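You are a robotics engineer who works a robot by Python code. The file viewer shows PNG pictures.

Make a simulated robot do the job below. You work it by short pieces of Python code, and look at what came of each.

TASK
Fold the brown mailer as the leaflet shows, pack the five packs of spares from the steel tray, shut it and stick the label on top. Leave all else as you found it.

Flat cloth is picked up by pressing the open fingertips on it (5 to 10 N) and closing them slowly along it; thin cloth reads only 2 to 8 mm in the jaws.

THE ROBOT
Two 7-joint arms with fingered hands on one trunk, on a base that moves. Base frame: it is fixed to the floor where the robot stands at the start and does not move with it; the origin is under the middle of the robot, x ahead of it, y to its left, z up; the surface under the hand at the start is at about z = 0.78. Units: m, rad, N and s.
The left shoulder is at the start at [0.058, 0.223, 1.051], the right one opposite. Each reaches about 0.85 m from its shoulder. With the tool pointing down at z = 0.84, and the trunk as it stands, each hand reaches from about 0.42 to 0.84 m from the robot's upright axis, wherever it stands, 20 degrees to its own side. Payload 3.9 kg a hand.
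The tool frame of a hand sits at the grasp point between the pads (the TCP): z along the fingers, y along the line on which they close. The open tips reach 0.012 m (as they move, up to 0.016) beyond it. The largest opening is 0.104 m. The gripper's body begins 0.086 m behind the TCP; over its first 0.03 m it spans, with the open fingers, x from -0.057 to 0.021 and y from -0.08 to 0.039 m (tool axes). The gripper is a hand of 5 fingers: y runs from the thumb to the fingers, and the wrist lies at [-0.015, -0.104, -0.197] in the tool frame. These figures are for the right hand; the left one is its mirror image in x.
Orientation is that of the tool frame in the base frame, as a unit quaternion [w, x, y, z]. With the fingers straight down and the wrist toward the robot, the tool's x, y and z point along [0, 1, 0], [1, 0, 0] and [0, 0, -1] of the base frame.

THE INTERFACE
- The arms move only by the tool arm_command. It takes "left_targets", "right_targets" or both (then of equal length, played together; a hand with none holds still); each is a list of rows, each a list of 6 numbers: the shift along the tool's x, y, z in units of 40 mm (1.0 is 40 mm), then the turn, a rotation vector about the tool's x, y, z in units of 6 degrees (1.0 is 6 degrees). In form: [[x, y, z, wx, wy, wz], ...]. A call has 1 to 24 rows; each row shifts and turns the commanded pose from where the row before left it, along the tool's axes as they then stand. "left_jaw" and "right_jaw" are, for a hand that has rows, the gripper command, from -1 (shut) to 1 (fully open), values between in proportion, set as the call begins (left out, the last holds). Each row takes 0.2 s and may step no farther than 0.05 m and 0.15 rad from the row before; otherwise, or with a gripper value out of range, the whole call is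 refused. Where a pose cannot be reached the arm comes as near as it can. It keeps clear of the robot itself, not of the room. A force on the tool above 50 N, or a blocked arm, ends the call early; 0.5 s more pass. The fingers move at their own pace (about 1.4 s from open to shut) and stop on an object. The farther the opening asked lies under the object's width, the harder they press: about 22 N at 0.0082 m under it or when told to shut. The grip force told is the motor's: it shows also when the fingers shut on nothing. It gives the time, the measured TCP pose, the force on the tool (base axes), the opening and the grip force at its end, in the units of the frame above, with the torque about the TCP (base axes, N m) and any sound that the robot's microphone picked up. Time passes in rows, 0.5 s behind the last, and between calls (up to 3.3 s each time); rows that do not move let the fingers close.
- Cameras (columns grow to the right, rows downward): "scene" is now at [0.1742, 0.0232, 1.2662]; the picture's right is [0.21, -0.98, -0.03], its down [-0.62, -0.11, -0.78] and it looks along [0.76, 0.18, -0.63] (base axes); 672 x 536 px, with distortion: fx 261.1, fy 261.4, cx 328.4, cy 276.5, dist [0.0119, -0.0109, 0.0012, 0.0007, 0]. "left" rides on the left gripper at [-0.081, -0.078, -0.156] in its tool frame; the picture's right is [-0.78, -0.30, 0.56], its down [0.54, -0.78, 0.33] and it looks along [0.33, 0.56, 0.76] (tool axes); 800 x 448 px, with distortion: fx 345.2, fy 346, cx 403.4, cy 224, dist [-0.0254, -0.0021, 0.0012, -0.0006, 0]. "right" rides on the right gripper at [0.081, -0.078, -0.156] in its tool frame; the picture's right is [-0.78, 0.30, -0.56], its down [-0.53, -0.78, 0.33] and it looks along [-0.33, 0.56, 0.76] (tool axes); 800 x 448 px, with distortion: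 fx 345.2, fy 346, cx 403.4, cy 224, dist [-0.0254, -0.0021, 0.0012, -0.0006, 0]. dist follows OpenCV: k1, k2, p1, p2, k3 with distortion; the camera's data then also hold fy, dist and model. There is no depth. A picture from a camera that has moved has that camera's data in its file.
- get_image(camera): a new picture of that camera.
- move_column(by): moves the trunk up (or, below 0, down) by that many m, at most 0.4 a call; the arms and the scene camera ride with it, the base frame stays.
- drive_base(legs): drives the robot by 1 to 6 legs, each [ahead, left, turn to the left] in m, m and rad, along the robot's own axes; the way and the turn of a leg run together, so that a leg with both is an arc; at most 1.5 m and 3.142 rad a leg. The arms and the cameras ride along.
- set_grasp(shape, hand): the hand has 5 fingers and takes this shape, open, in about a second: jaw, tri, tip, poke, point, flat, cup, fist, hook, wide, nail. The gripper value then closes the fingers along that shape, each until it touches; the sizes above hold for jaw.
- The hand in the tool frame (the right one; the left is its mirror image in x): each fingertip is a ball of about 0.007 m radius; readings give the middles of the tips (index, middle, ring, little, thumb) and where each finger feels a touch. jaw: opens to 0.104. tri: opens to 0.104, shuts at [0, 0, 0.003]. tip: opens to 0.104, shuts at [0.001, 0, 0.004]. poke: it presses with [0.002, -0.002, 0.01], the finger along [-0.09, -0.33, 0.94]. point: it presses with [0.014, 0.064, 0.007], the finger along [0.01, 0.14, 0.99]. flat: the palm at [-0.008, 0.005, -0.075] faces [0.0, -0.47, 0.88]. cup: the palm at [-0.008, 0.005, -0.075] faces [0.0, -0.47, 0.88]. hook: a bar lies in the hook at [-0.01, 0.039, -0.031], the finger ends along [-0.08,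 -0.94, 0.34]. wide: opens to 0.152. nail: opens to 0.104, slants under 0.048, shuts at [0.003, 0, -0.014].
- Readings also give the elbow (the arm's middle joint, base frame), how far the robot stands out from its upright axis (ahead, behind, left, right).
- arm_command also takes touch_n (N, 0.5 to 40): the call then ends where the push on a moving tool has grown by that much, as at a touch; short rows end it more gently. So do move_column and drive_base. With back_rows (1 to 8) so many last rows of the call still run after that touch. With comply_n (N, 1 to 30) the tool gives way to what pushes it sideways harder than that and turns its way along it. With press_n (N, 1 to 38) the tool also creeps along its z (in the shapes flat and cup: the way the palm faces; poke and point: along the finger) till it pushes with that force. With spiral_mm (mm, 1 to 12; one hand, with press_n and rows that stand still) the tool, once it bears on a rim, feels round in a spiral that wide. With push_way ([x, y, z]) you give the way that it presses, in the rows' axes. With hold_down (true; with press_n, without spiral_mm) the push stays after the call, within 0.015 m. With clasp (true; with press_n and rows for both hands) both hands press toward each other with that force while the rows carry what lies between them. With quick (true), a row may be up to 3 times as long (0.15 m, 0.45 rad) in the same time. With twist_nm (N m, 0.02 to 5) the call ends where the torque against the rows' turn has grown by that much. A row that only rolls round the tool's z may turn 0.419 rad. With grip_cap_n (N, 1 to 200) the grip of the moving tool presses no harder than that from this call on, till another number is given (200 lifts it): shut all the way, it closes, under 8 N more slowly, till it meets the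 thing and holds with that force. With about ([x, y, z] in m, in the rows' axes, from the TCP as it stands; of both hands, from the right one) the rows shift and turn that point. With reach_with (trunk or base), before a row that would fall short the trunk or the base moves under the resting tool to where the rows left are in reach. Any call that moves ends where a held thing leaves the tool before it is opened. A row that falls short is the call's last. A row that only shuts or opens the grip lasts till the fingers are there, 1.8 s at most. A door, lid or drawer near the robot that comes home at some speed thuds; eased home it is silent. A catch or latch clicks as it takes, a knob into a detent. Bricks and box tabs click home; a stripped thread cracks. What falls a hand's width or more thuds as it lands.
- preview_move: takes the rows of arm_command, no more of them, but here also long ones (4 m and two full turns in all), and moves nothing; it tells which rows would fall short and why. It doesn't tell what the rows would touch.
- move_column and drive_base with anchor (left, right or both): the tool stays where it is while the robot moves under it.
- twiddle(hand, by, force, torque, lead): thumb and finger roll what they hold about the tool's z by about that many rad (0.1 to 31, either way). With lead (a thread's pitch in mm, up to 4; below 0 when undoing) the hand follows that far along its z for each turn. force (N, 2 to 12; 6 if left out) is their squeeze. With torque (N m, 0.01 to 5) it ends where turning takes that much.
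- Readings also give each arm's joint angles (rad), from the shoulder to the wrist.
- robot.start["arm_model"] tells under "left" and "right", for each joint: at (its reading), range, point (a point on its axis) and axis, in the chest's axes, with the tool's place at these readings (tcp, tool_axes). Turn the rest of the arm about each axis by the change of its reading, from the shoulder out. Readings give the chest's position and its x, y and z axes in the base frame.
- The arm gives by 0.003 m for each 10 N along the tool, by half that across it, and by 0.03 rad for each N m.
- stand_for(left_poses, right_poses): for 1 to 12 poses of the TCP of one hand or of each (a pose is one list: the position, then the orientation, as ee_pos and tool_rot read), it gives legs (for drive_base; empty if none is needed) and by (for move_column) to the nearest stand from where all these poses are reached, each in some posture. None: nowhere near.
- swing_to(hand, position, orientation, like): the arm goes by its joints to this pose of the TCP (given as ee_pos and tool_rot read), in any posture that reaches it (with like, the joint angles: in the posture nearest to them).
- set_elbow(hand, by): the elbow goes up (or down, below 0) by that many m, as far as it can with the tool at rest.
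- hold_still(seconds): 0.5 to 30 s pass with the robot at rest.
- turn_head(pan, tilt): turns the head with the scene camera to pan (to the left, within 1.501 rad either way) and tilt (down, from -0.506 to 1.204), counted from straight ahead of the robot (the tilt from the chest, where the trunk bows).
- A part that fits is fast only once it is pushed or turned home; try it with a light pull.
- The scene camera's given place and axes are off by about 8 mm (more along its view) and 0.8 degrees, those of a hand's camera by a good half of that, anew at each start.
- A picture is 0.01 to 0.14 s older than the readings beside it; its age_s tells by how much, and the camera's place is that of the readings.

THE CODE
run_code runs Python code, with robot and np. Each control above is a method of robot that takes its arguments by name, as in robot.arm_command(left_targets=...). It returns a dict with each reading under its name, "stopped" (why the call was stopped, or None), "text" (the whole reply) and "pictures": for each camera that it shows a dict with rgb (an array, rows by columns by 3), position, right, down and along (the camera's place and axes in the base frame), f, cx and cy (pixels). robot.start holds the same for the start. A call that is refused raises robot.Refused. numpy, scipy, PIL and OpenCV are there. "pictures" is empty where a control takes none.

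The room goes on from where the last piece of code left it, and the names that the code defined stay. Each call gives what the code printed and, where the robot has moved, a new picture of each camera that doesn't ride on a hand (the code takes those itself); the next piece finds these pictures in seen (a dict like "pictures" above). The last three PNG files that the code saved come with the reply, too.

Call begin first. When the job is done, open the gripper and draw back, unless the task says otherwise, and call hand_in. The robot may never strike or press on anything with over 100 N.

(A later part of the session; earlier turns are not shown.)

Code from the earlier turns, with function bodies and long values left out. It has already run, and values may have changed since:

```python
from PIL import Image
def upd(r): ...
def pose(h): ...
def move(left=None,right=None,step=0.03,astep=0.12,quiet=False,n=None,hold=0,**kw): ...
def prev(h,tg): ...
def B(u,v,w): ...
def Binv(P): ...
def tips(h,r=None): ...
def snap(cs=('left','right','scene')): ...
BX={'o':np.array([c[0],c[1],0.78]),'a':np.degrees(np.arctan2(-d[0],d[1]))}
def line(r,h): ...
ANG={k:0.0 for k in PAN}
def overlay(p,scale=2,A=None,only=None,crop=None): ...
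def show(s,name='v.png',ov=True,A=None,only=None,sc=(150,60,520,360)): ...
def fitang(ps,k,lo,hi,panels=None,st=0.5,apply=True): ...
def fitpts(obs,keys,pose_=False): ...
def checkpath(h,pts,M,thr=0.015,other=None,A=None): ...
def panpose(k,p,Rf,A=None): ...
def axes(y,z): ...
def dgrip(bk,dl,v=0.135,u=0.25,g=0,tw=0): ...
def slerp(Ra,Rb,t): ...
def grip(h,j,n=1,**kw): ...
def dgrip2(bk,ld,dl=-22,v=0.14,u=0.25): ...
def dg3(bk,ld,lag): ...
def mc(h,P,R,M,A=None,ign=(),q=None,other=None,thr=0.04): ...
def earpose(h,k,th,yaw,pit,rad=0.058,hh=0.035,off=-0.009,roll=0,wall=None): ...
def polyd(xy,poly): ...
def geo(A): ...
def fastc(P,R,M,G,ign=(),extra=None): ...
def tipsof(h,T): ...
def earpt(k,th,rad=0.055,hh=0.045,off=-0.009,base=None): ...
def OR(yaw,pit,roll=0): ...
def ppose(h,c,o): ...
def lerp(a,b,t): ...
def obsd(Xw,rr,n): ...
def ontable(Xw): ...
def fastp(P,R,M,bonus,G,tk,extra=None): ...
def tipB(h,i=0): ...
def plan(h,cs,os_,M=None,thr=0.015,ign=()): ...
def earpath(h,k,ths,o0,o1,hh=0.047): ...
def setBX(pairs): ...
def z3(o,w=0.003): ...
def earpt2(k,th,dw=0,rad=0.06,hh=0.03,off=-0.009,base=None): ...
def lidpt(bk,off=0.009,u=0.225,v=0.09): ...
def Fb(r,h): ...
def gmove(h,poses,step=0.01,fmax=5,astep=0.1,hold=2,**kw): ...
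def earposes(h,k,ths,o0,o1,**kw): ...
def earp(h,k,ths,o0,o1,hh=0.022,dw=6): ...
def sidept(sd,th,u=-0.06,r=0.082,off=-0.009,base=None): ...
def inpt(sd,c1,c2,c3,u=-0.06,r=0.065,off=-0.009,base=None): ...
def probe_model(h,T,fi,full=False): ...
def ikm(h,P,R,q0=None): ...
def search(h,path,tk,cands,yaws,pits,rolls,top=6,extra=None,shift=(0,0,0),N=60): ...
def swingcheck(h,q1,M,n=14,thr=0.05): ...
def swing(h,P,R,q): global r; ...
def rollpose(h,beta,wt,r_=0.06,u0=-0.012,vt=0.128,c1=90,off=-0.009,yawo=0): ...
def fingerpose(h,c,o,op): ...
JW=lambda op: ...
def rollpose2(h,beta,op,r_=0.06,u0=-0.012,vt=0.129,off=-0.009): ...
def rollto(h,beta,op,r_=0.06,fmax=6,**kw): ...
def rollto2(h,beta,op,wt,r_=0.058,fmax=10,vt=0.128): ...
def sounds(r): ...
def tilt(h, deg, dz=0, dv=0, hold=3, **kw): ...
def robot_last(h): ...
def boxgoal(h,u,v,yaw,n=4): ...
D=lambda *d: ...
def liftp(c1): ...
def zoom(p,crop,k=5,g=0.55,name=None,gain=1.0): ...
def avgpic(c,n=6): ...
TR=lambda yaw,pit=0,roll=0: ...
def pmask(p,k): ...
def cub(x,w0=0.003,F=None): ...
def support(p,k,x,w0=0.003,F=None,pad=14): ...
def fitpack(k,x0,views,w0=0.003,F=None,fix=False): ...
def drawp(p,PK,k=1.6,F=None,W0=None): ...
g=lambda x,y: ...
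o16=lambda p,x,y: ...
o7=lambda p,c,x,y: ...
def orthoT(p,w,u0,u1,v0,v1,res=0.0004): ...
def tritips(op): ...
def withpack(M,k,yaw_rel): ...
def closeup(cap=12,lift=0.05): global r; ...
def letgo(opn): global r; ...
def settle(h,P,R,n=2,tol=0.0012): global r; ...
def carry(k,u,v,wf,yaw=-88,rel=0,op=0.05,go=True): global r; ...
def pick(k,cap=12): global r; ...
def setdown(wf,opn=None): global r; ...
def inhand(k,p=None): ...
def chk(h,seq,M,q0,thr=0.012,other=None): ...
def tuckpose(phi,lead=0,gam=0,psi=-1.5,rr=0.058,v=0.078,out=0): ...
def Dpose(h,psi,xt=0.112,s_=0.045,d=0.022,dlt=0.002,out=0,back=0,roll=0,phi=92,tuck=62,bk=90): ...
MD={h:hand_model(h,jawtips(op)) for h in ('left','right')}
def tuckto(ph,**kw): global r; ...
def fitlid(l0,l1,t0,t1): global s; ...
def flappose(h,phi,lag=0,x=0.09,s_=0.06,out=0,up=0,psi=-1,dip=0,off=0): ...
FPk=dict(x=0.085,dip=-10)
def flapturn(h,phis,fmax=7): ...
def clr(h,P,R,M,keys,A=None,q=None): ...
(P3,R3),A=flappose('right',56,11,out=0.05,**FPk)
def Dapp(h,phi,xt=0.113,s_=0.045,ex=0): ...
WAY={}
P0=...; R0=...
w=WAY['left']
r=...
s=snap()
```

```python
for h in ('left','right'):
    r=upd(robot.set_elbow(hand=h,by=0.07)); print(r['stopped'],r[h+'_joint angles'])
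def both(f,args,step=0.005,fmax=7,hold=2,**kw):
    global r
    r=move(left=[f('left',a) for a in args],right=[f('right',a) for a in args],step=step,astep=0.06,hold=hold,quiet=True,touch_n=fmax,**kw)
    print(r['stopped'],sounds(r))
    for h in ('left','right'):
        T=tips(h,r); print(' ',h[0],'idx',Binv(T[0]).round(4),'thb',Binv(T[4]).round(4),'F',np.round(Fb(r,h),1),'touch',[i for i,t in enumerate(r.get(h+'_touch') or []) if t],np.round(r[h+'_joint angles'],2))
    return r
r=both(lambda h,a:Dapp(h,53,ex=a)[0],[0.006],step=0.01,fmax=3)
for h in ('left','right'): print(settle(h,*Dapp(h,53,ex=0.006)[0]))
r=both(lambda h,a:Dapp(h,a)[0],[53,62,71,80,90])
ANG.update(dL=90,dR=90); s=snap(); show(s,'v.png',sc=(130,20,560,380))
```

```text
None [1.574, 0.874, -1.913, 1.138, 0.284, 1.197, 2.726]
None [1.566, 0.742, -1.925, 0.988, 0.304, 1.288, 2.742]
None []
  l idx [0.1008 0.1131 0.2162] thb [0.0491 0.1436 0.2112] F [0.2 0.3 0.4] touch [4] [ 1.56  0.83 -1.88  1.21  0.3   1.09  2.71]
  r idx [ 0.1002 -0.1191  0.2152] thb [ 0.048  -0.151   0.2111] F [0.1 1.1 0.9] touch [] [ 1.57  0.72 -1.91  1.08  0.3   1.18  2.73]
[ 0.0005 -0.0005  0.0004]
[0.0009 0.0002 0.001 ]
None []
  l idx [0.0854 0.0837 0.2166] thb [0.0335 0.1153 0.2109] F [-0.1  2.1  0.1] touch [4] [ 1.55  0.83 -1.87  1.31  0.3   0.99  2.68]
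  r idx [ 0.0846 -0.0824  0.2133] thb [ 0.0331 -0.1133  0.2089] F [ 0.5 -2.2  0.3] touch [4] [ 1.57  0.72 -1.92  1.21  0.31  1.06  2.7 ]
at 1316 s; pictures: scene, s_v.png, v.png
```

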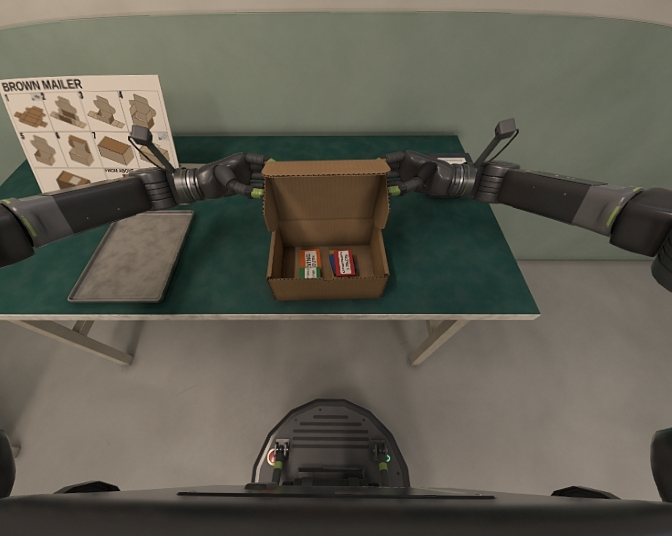

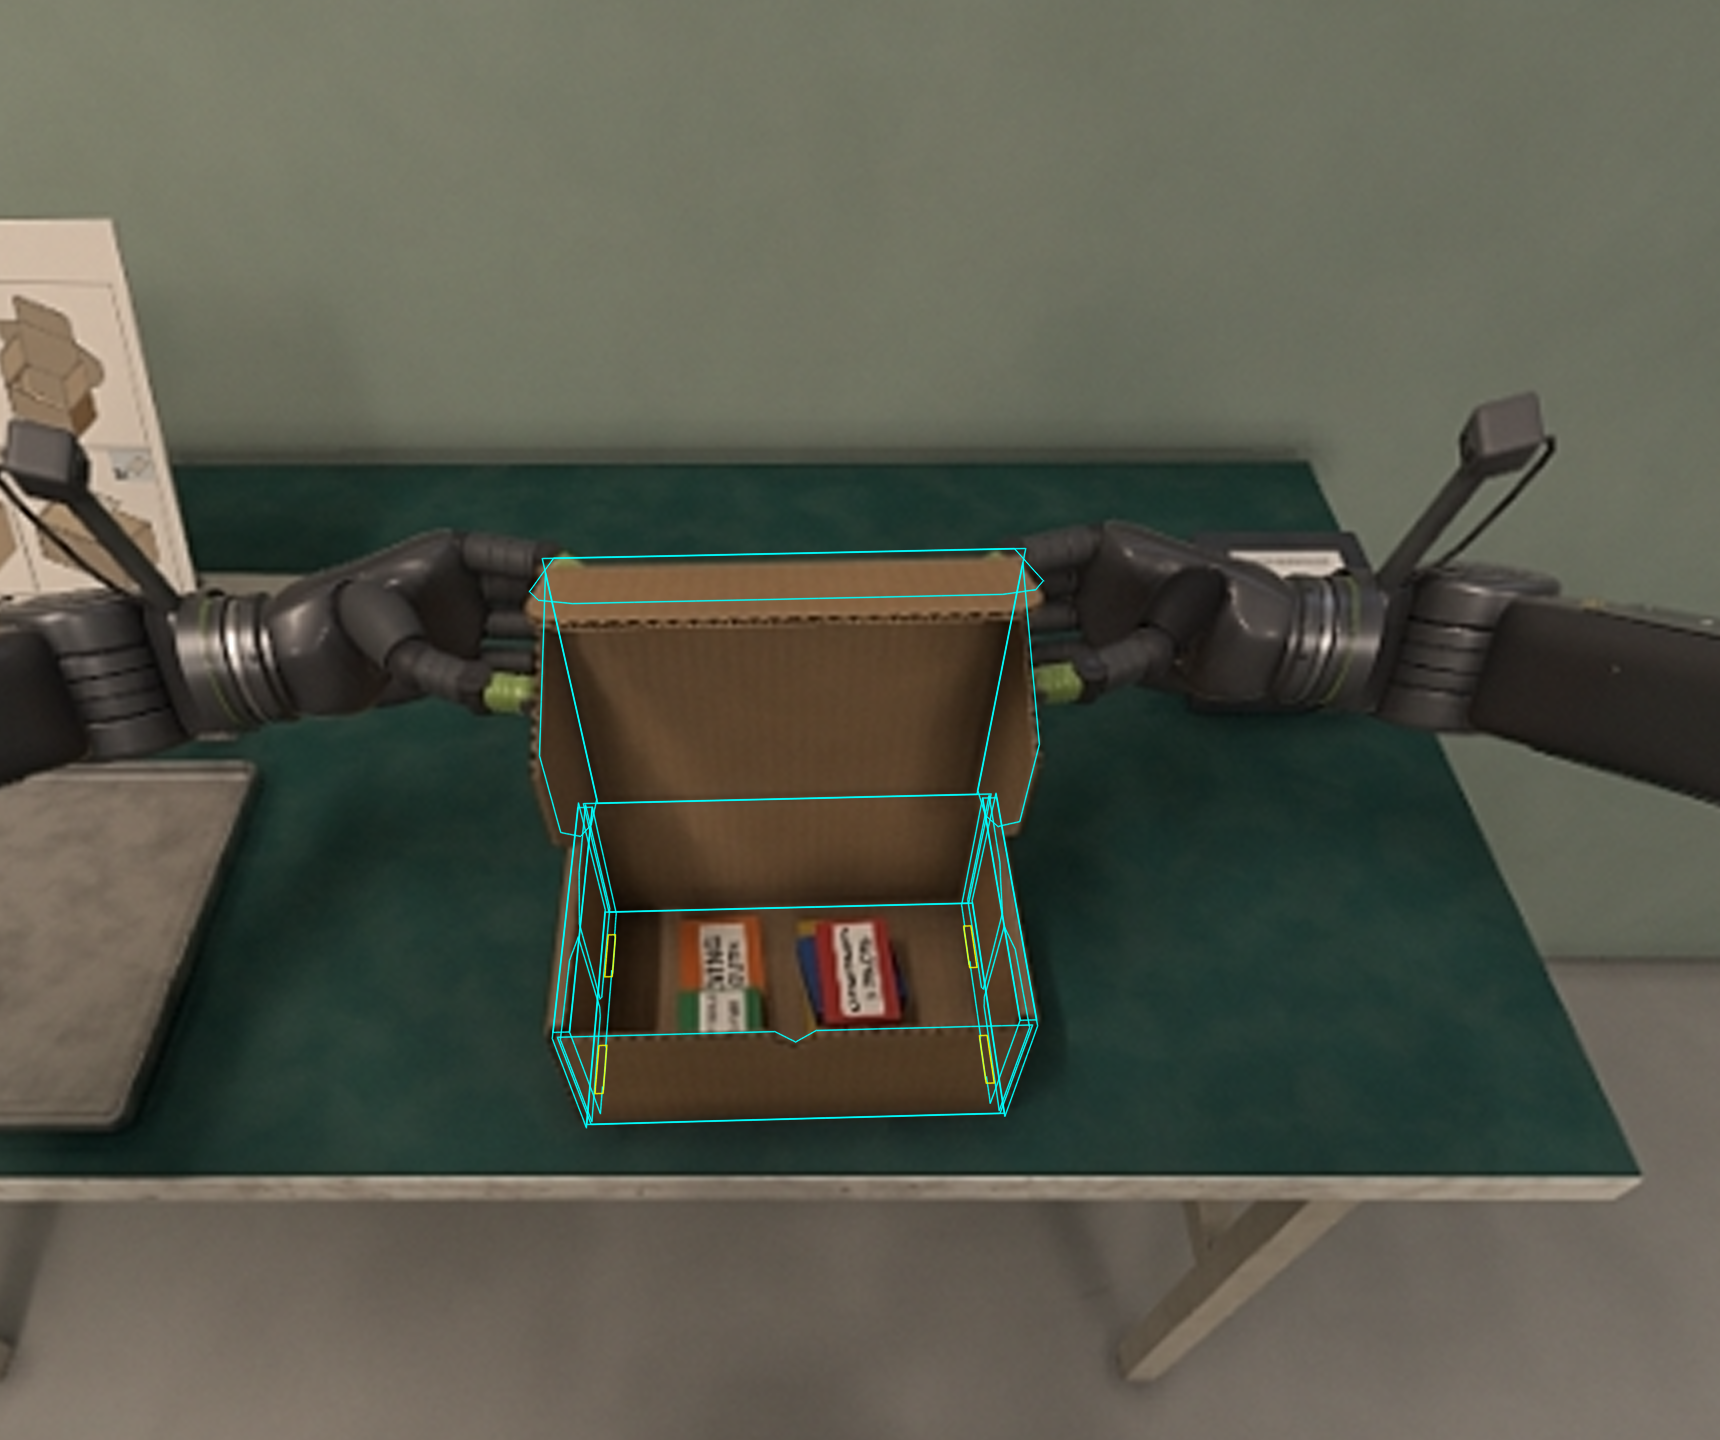

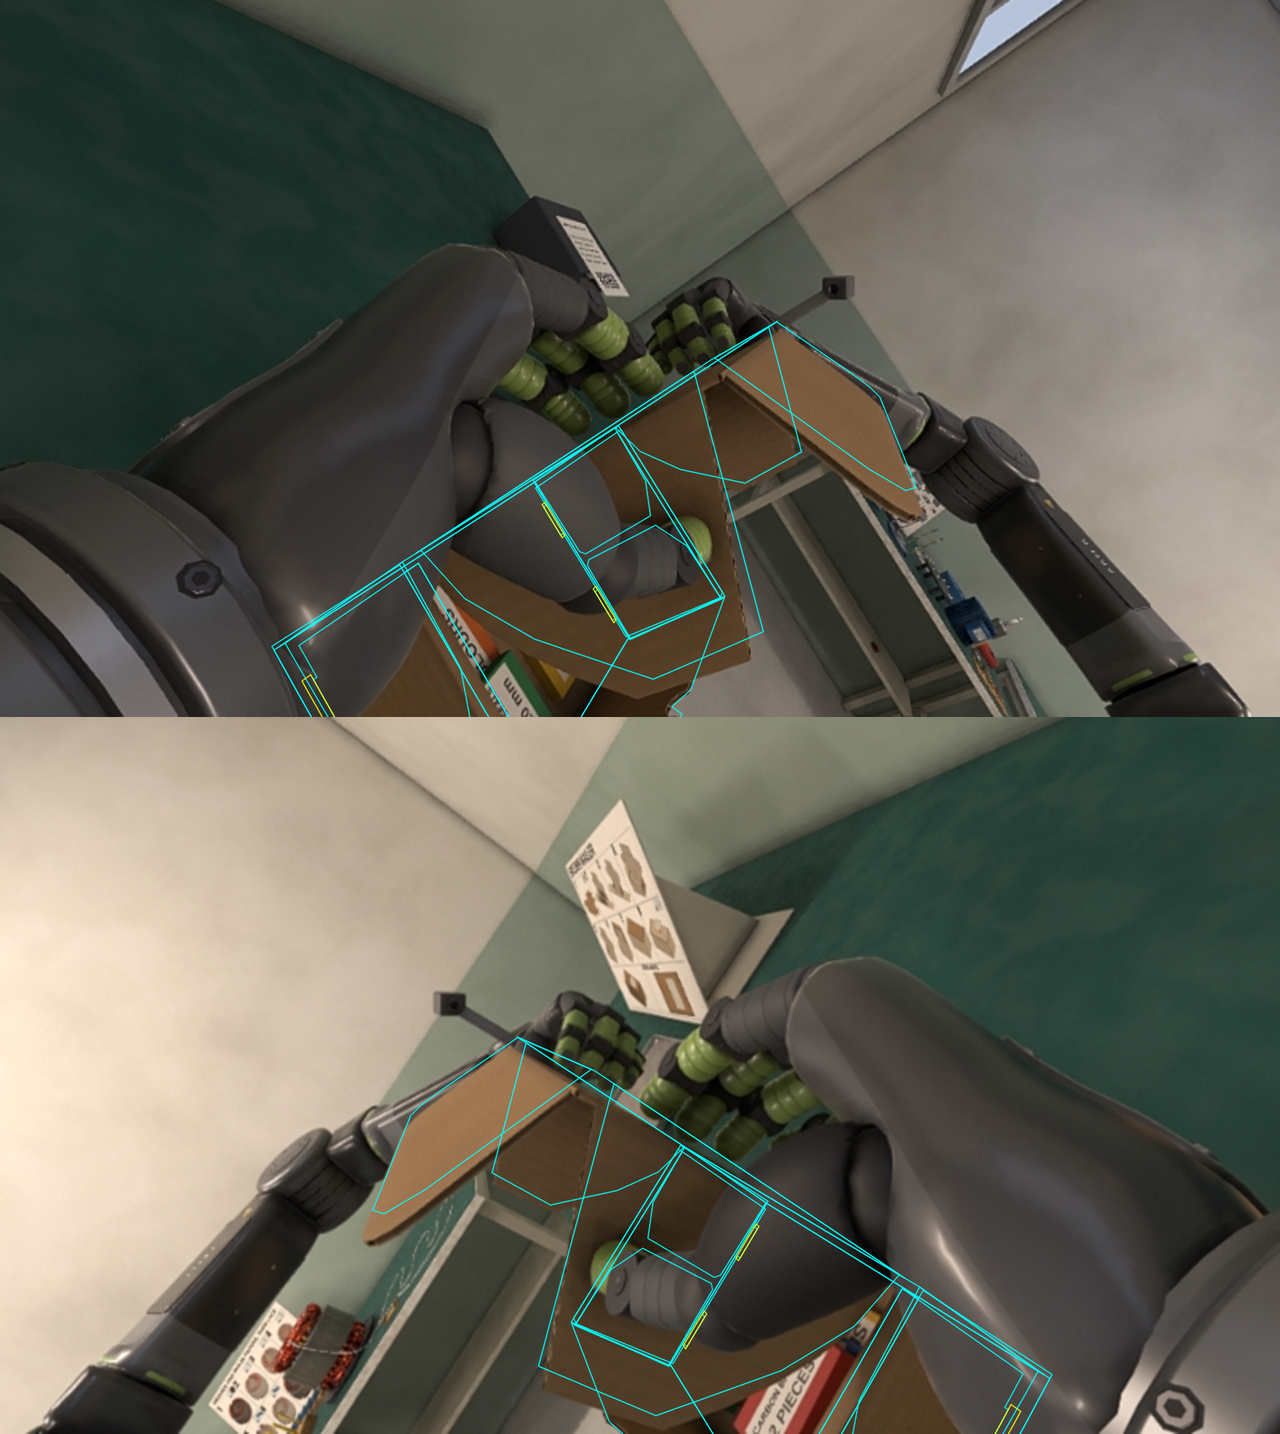

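```python
fitang(s,'lid',-2,12,['lid','tuck','dL','dR']); fitang(s,'dL',80,98,['dL']); fitang(s,'dR',80,98,['dR'])
fitang([s['scene']],'dL',80,98,['dL'],apply=False); fitang([s['scene']],'dR',80,98,['dR'],apply=False)
p=avgpic('scene') if False else s['scene']
a=overlay(p,8,None,['dL','dR','sL','sR'],(250,150,410,305)); b=zoom(p,(250,150,410,305),8,0.7)
Image.fromarray(a).save('a.png'); Image.fromarray(b).save('b.png')
```

```text
lid -> 3.0 score 105.0 median 46.0
dL -> 86.5 score 12.7 median 8.9
dR -> 88.0 score 15.4 median 9.5
dL -> 86.5 score 6.6 median 3.0
dR -> 90.5 score 6.6 median 3.1
at 1316 s; pictures: a.png, b.png
```

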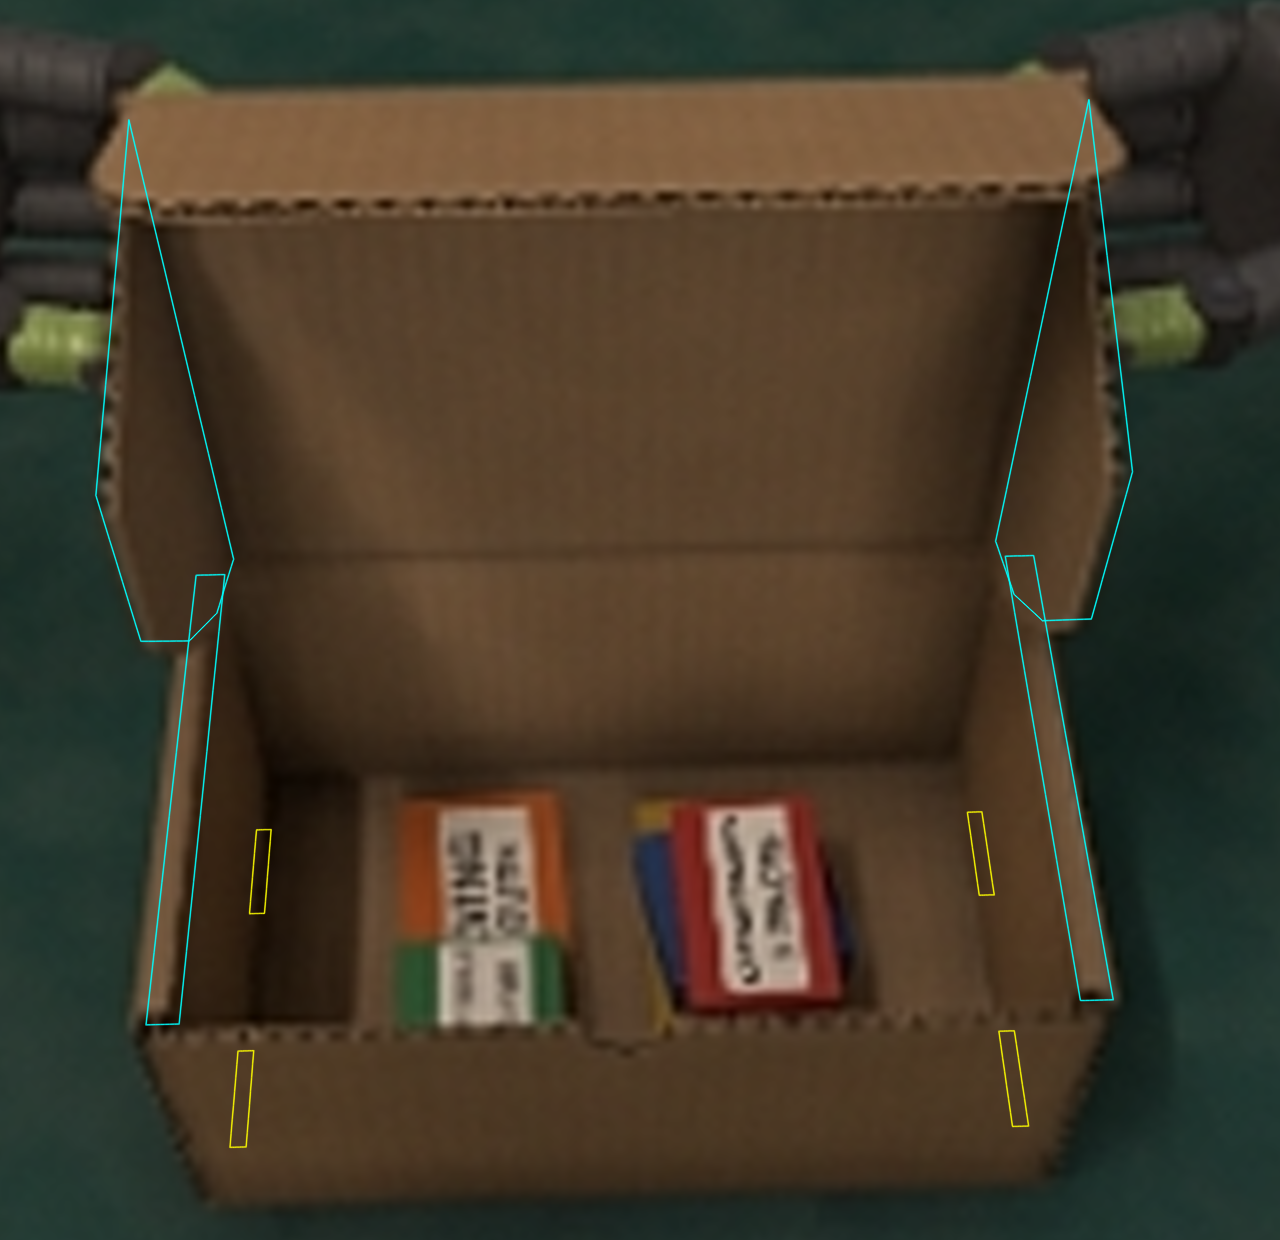

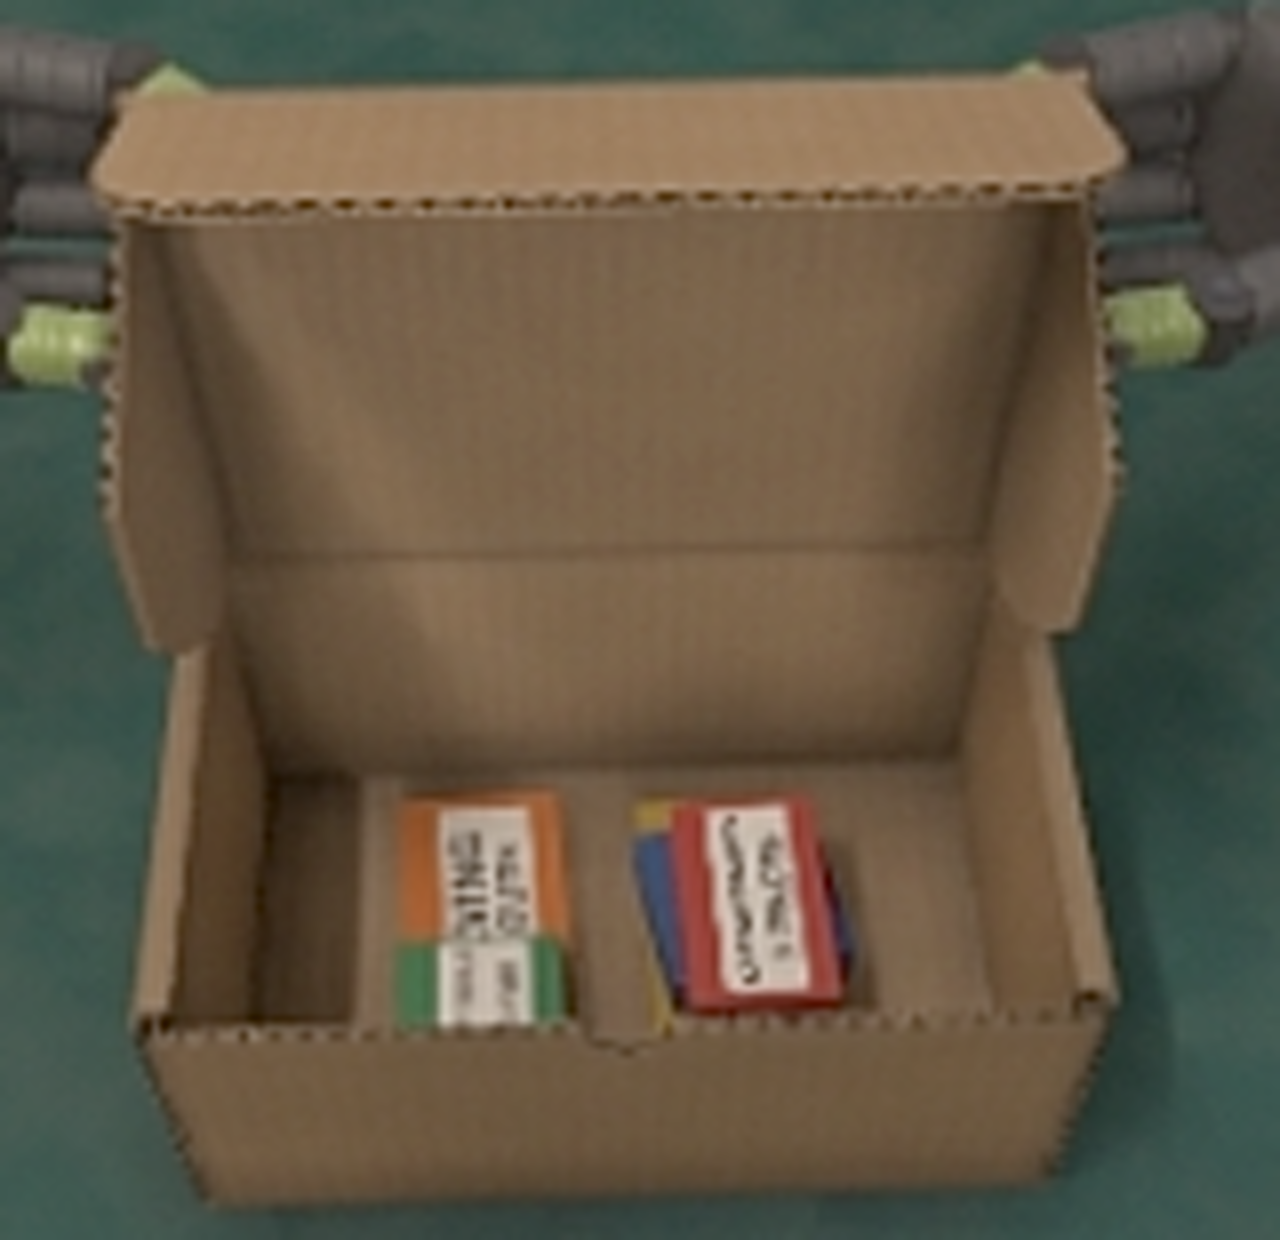

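```python
BX['o']=BX['o']+D(0,0.001,0)
def DP(h,ps): return Dpose(h,ps,xt=np.interp(ps,[0,57],[0.114,0.106]),dlt=0.004,bk=89.5,tuck=68.5)[0]
r=both(DP,[4,11,18,25,32],step=0.006,fmax=6)
ANG.update(dL=92,dR=92,lid=33,back=89.5); s=snap(); fitang(s,'lid',25,45,['lid','tuck','dL','dR']); show(s,'v.png',sc=(130,20,560,380))
a=overlay(s['scene'],8,None,['dL','dR','sL','sR'],(250,160,410,315)); Image.fromarray(a).save('a.png')
```

```text
None []
  l idx [0.0228 0.0858 0.1969] thb [-0.0201  0.1141  0.1638] F [1.6 1.2 0.5] touch [0, 1, 4] [ 1.35  0.98 -1.67  1.56  0.28  0.87  2.03]
  r idx [ 0.0244 -0.0858  0.1972] thb [-0.0176 -0.1137  0.165 ] F [ 0.  -2.3  0.2] touch [0, 1, 4] [ 1.39  0.88 -1.72  1.47  0.27  0.94  2.06]
lid -> 32.0 score 99.0 median 42.5
at 1319 s; pictures: scene, s_v.png, v.png, a.png
```

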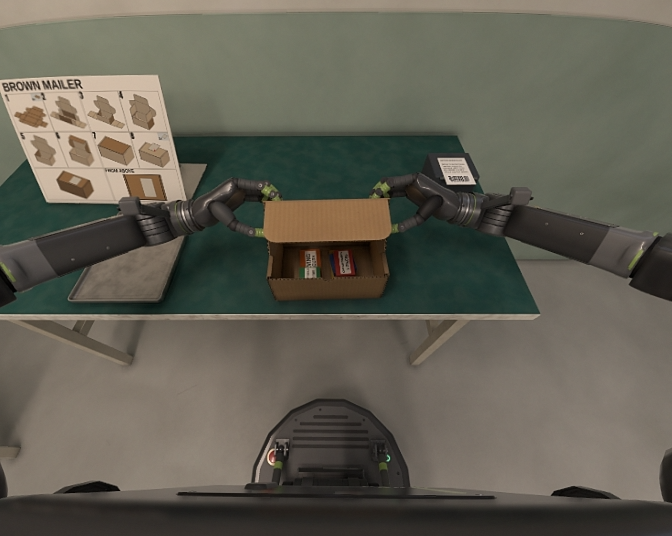

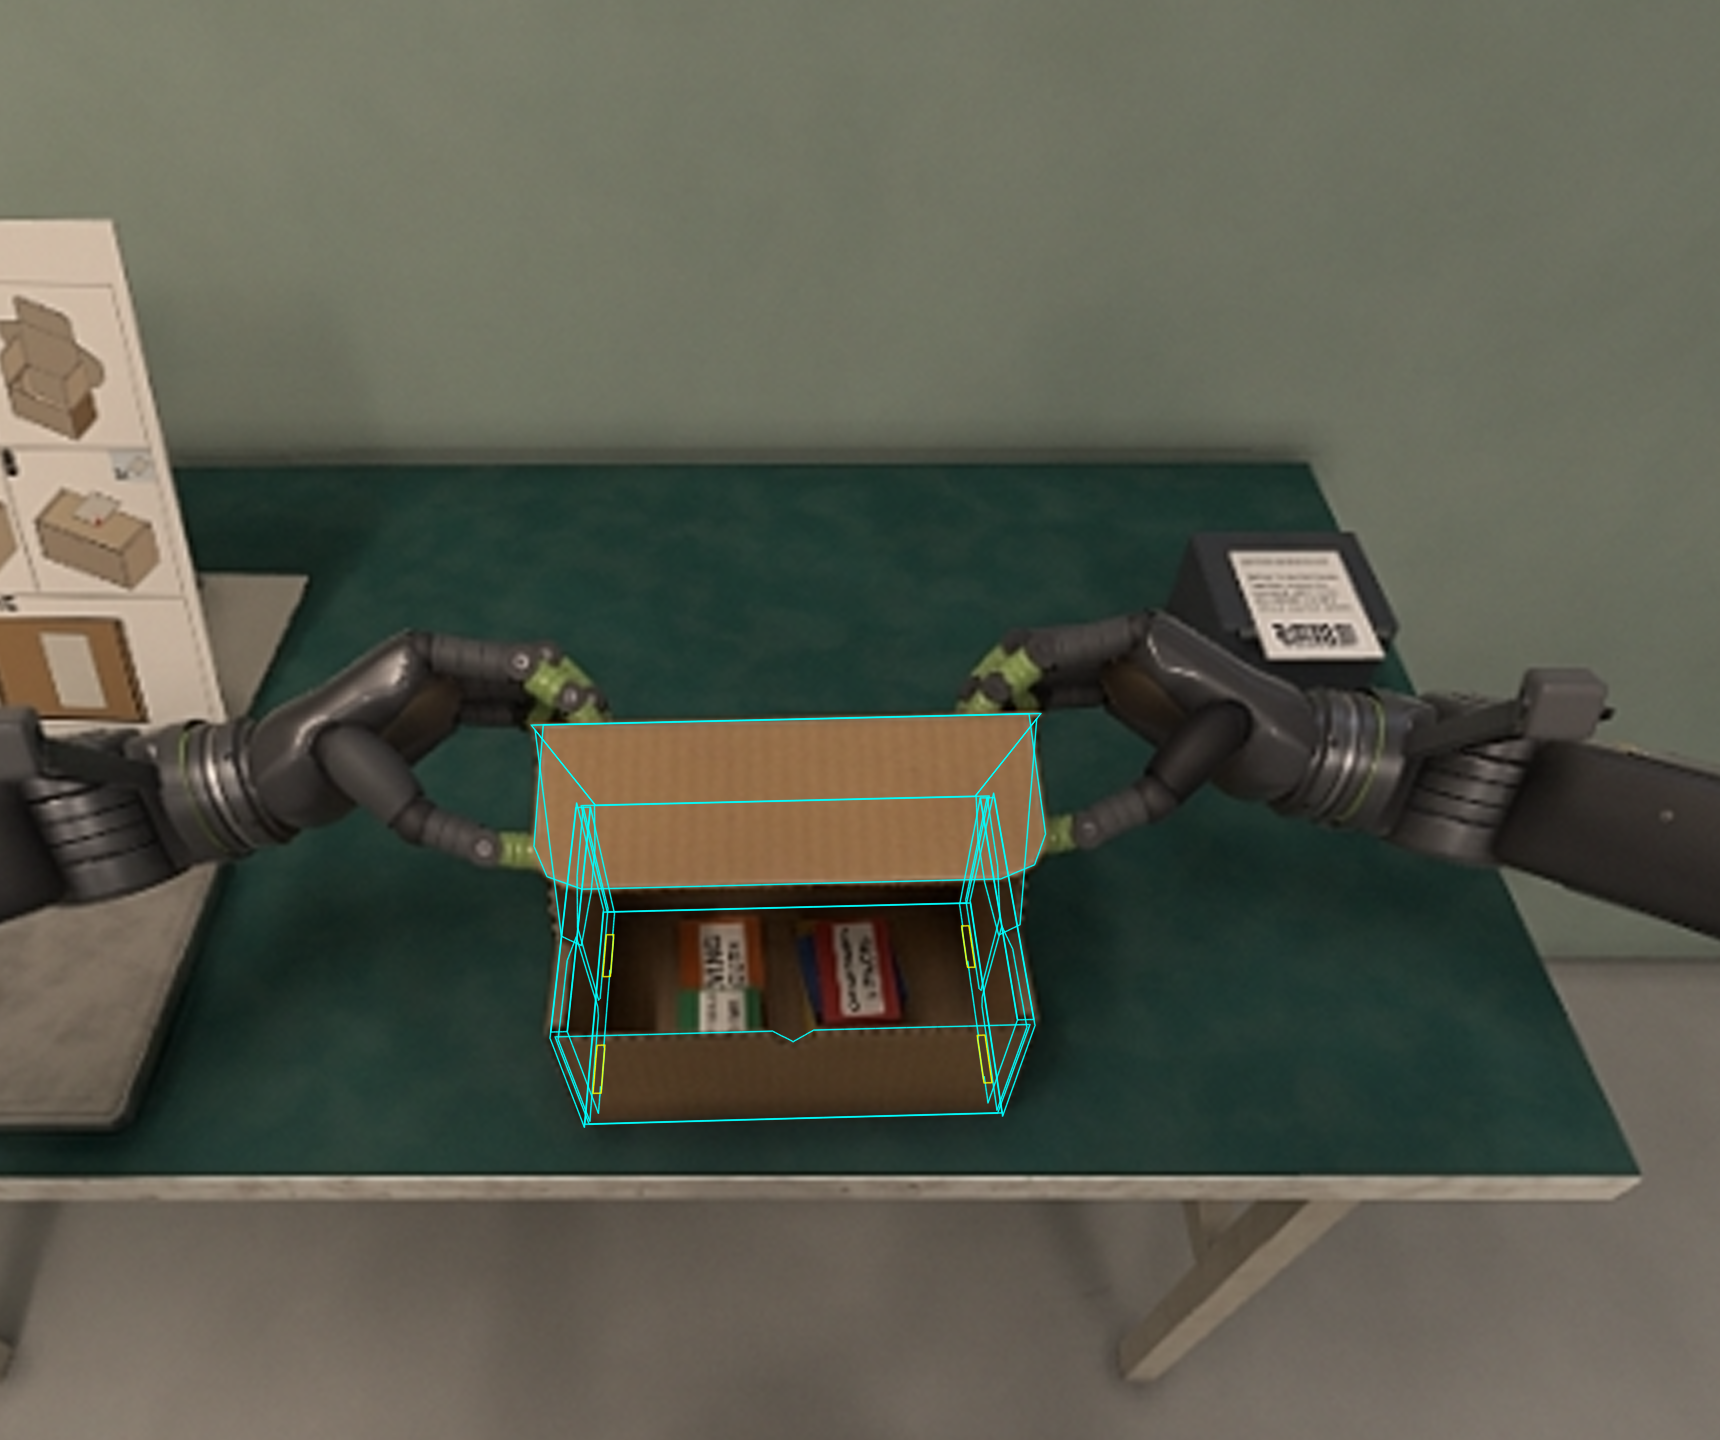

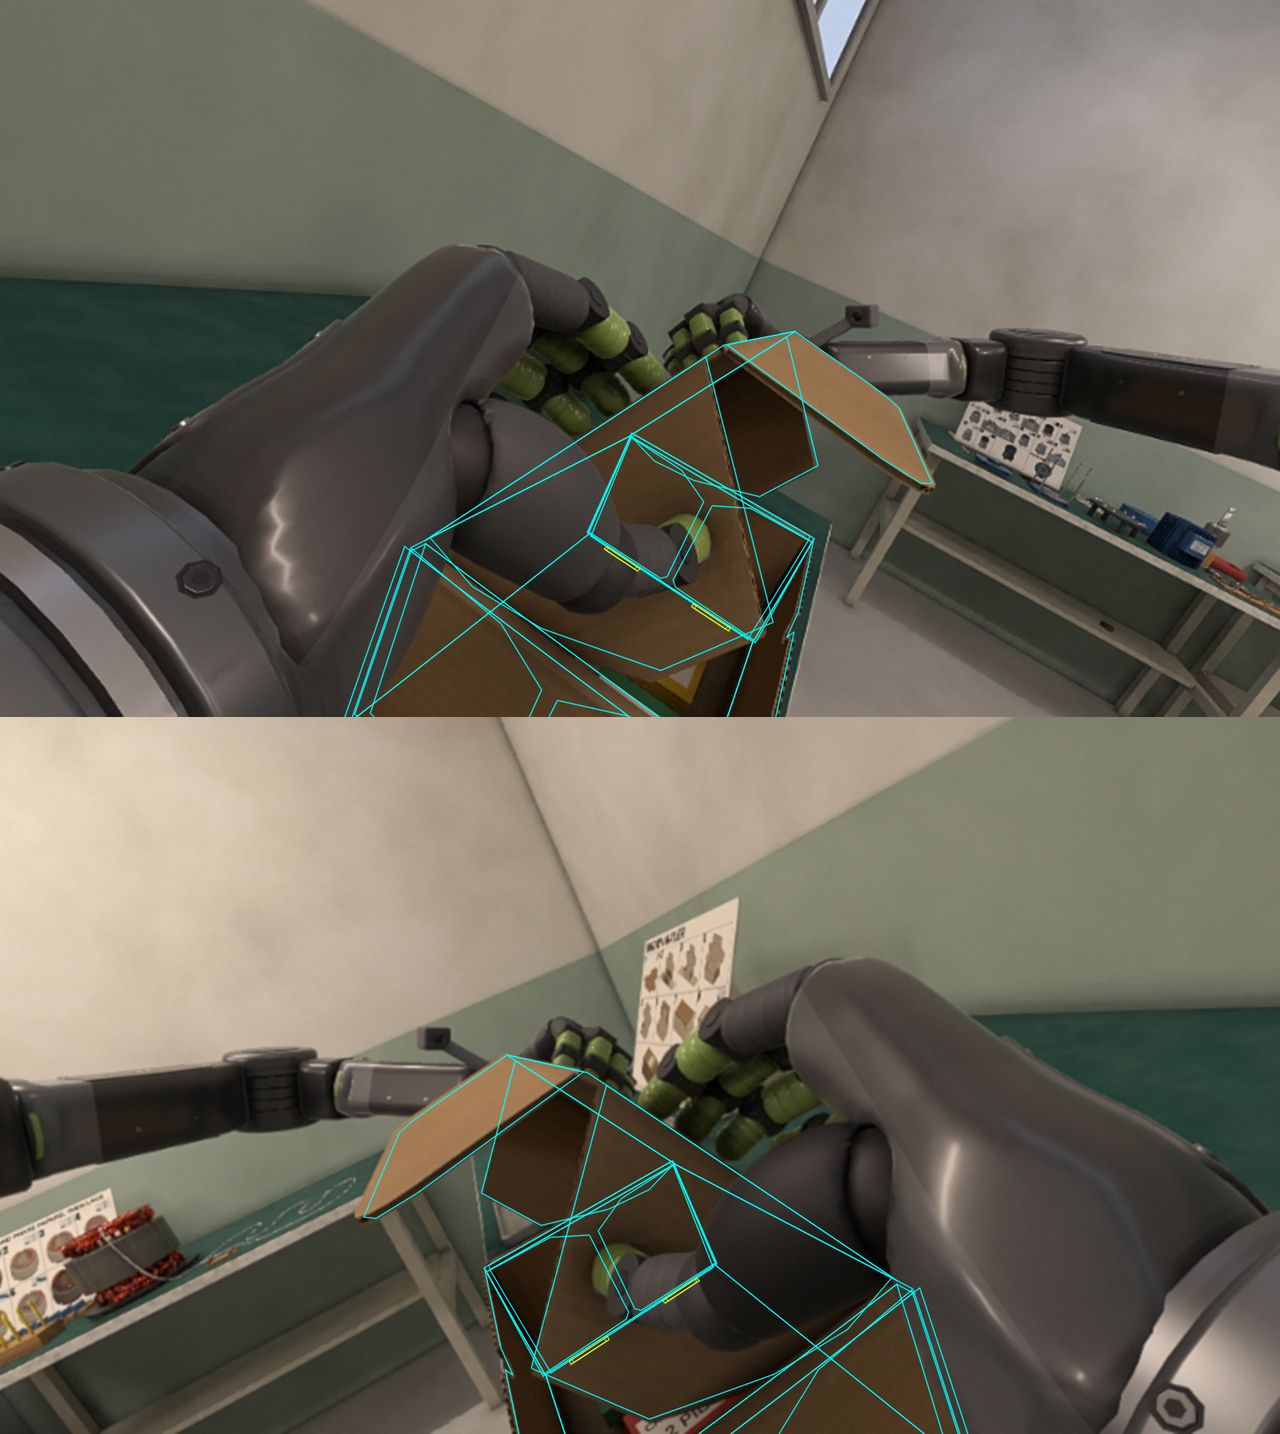

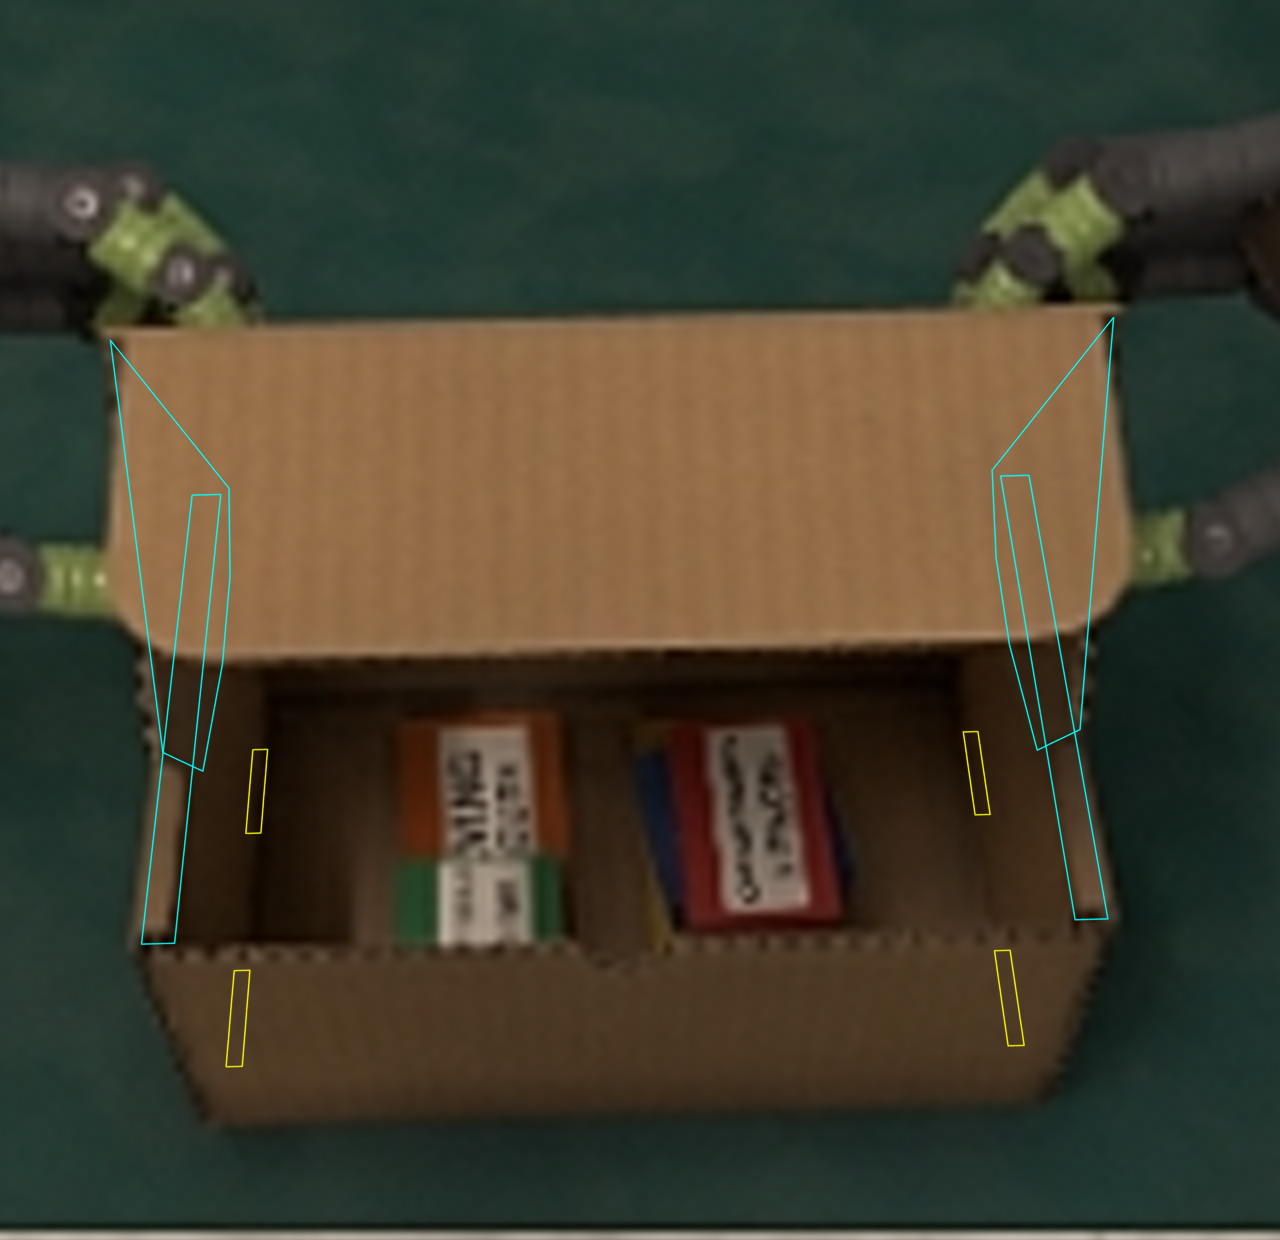

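```python
r=both(DP,[38,44],step=0.005,fmax=4)
if not r['stopped']: r=both(DP,[50,56],step=0.005,fmax=4)
ANG.update(dL=90,dR=90,lid=56); s=snap(); fitang(s,'lid',35,62,['lid','tuck']); show(s,'v.png',sc=(130,20,560,380))
```

```text
None []
  l idx [0.0038 0.0832 0.1852] thb [-0.0295  0.1111  0.1448] F [-0.5  1.7  0.3] touch [4] [ 1.26  0.99 -1.61  1.58  0.26  0.9   1.8 ]
  r idx [ 0.0036 -0.0844  0.1864] thb [-0.0323 -0.1128  0.1455] F [ 1.3 -2.2  1.2] touch [0, 1, 4] [ 1.32  0.91 -1.66  1.51  0.24  0.95  1.83]
None []
  l idx [-0.0134  0.0846  0.1674] thb [-0.0378  0.1116  0.1201] F [-0.3  1.8  2.1] touch [0, 1, 4] [ 1.22  1.   -1.61  1.6   0.26  0.93  1.55]
  r idx [-0.0125 -0.0834  0.1681] thb [-0.0373 -0.1098  0.119 ] F [-0.6 -1.4  0.1] touch [4] [ 1.25  0.91 -1.63  1.52  0.24  0.98  1.59]
lid -> 56.0 score 70.9 median 22.2
at 1323 s; pictures: scene, s_v.png, v.png
```

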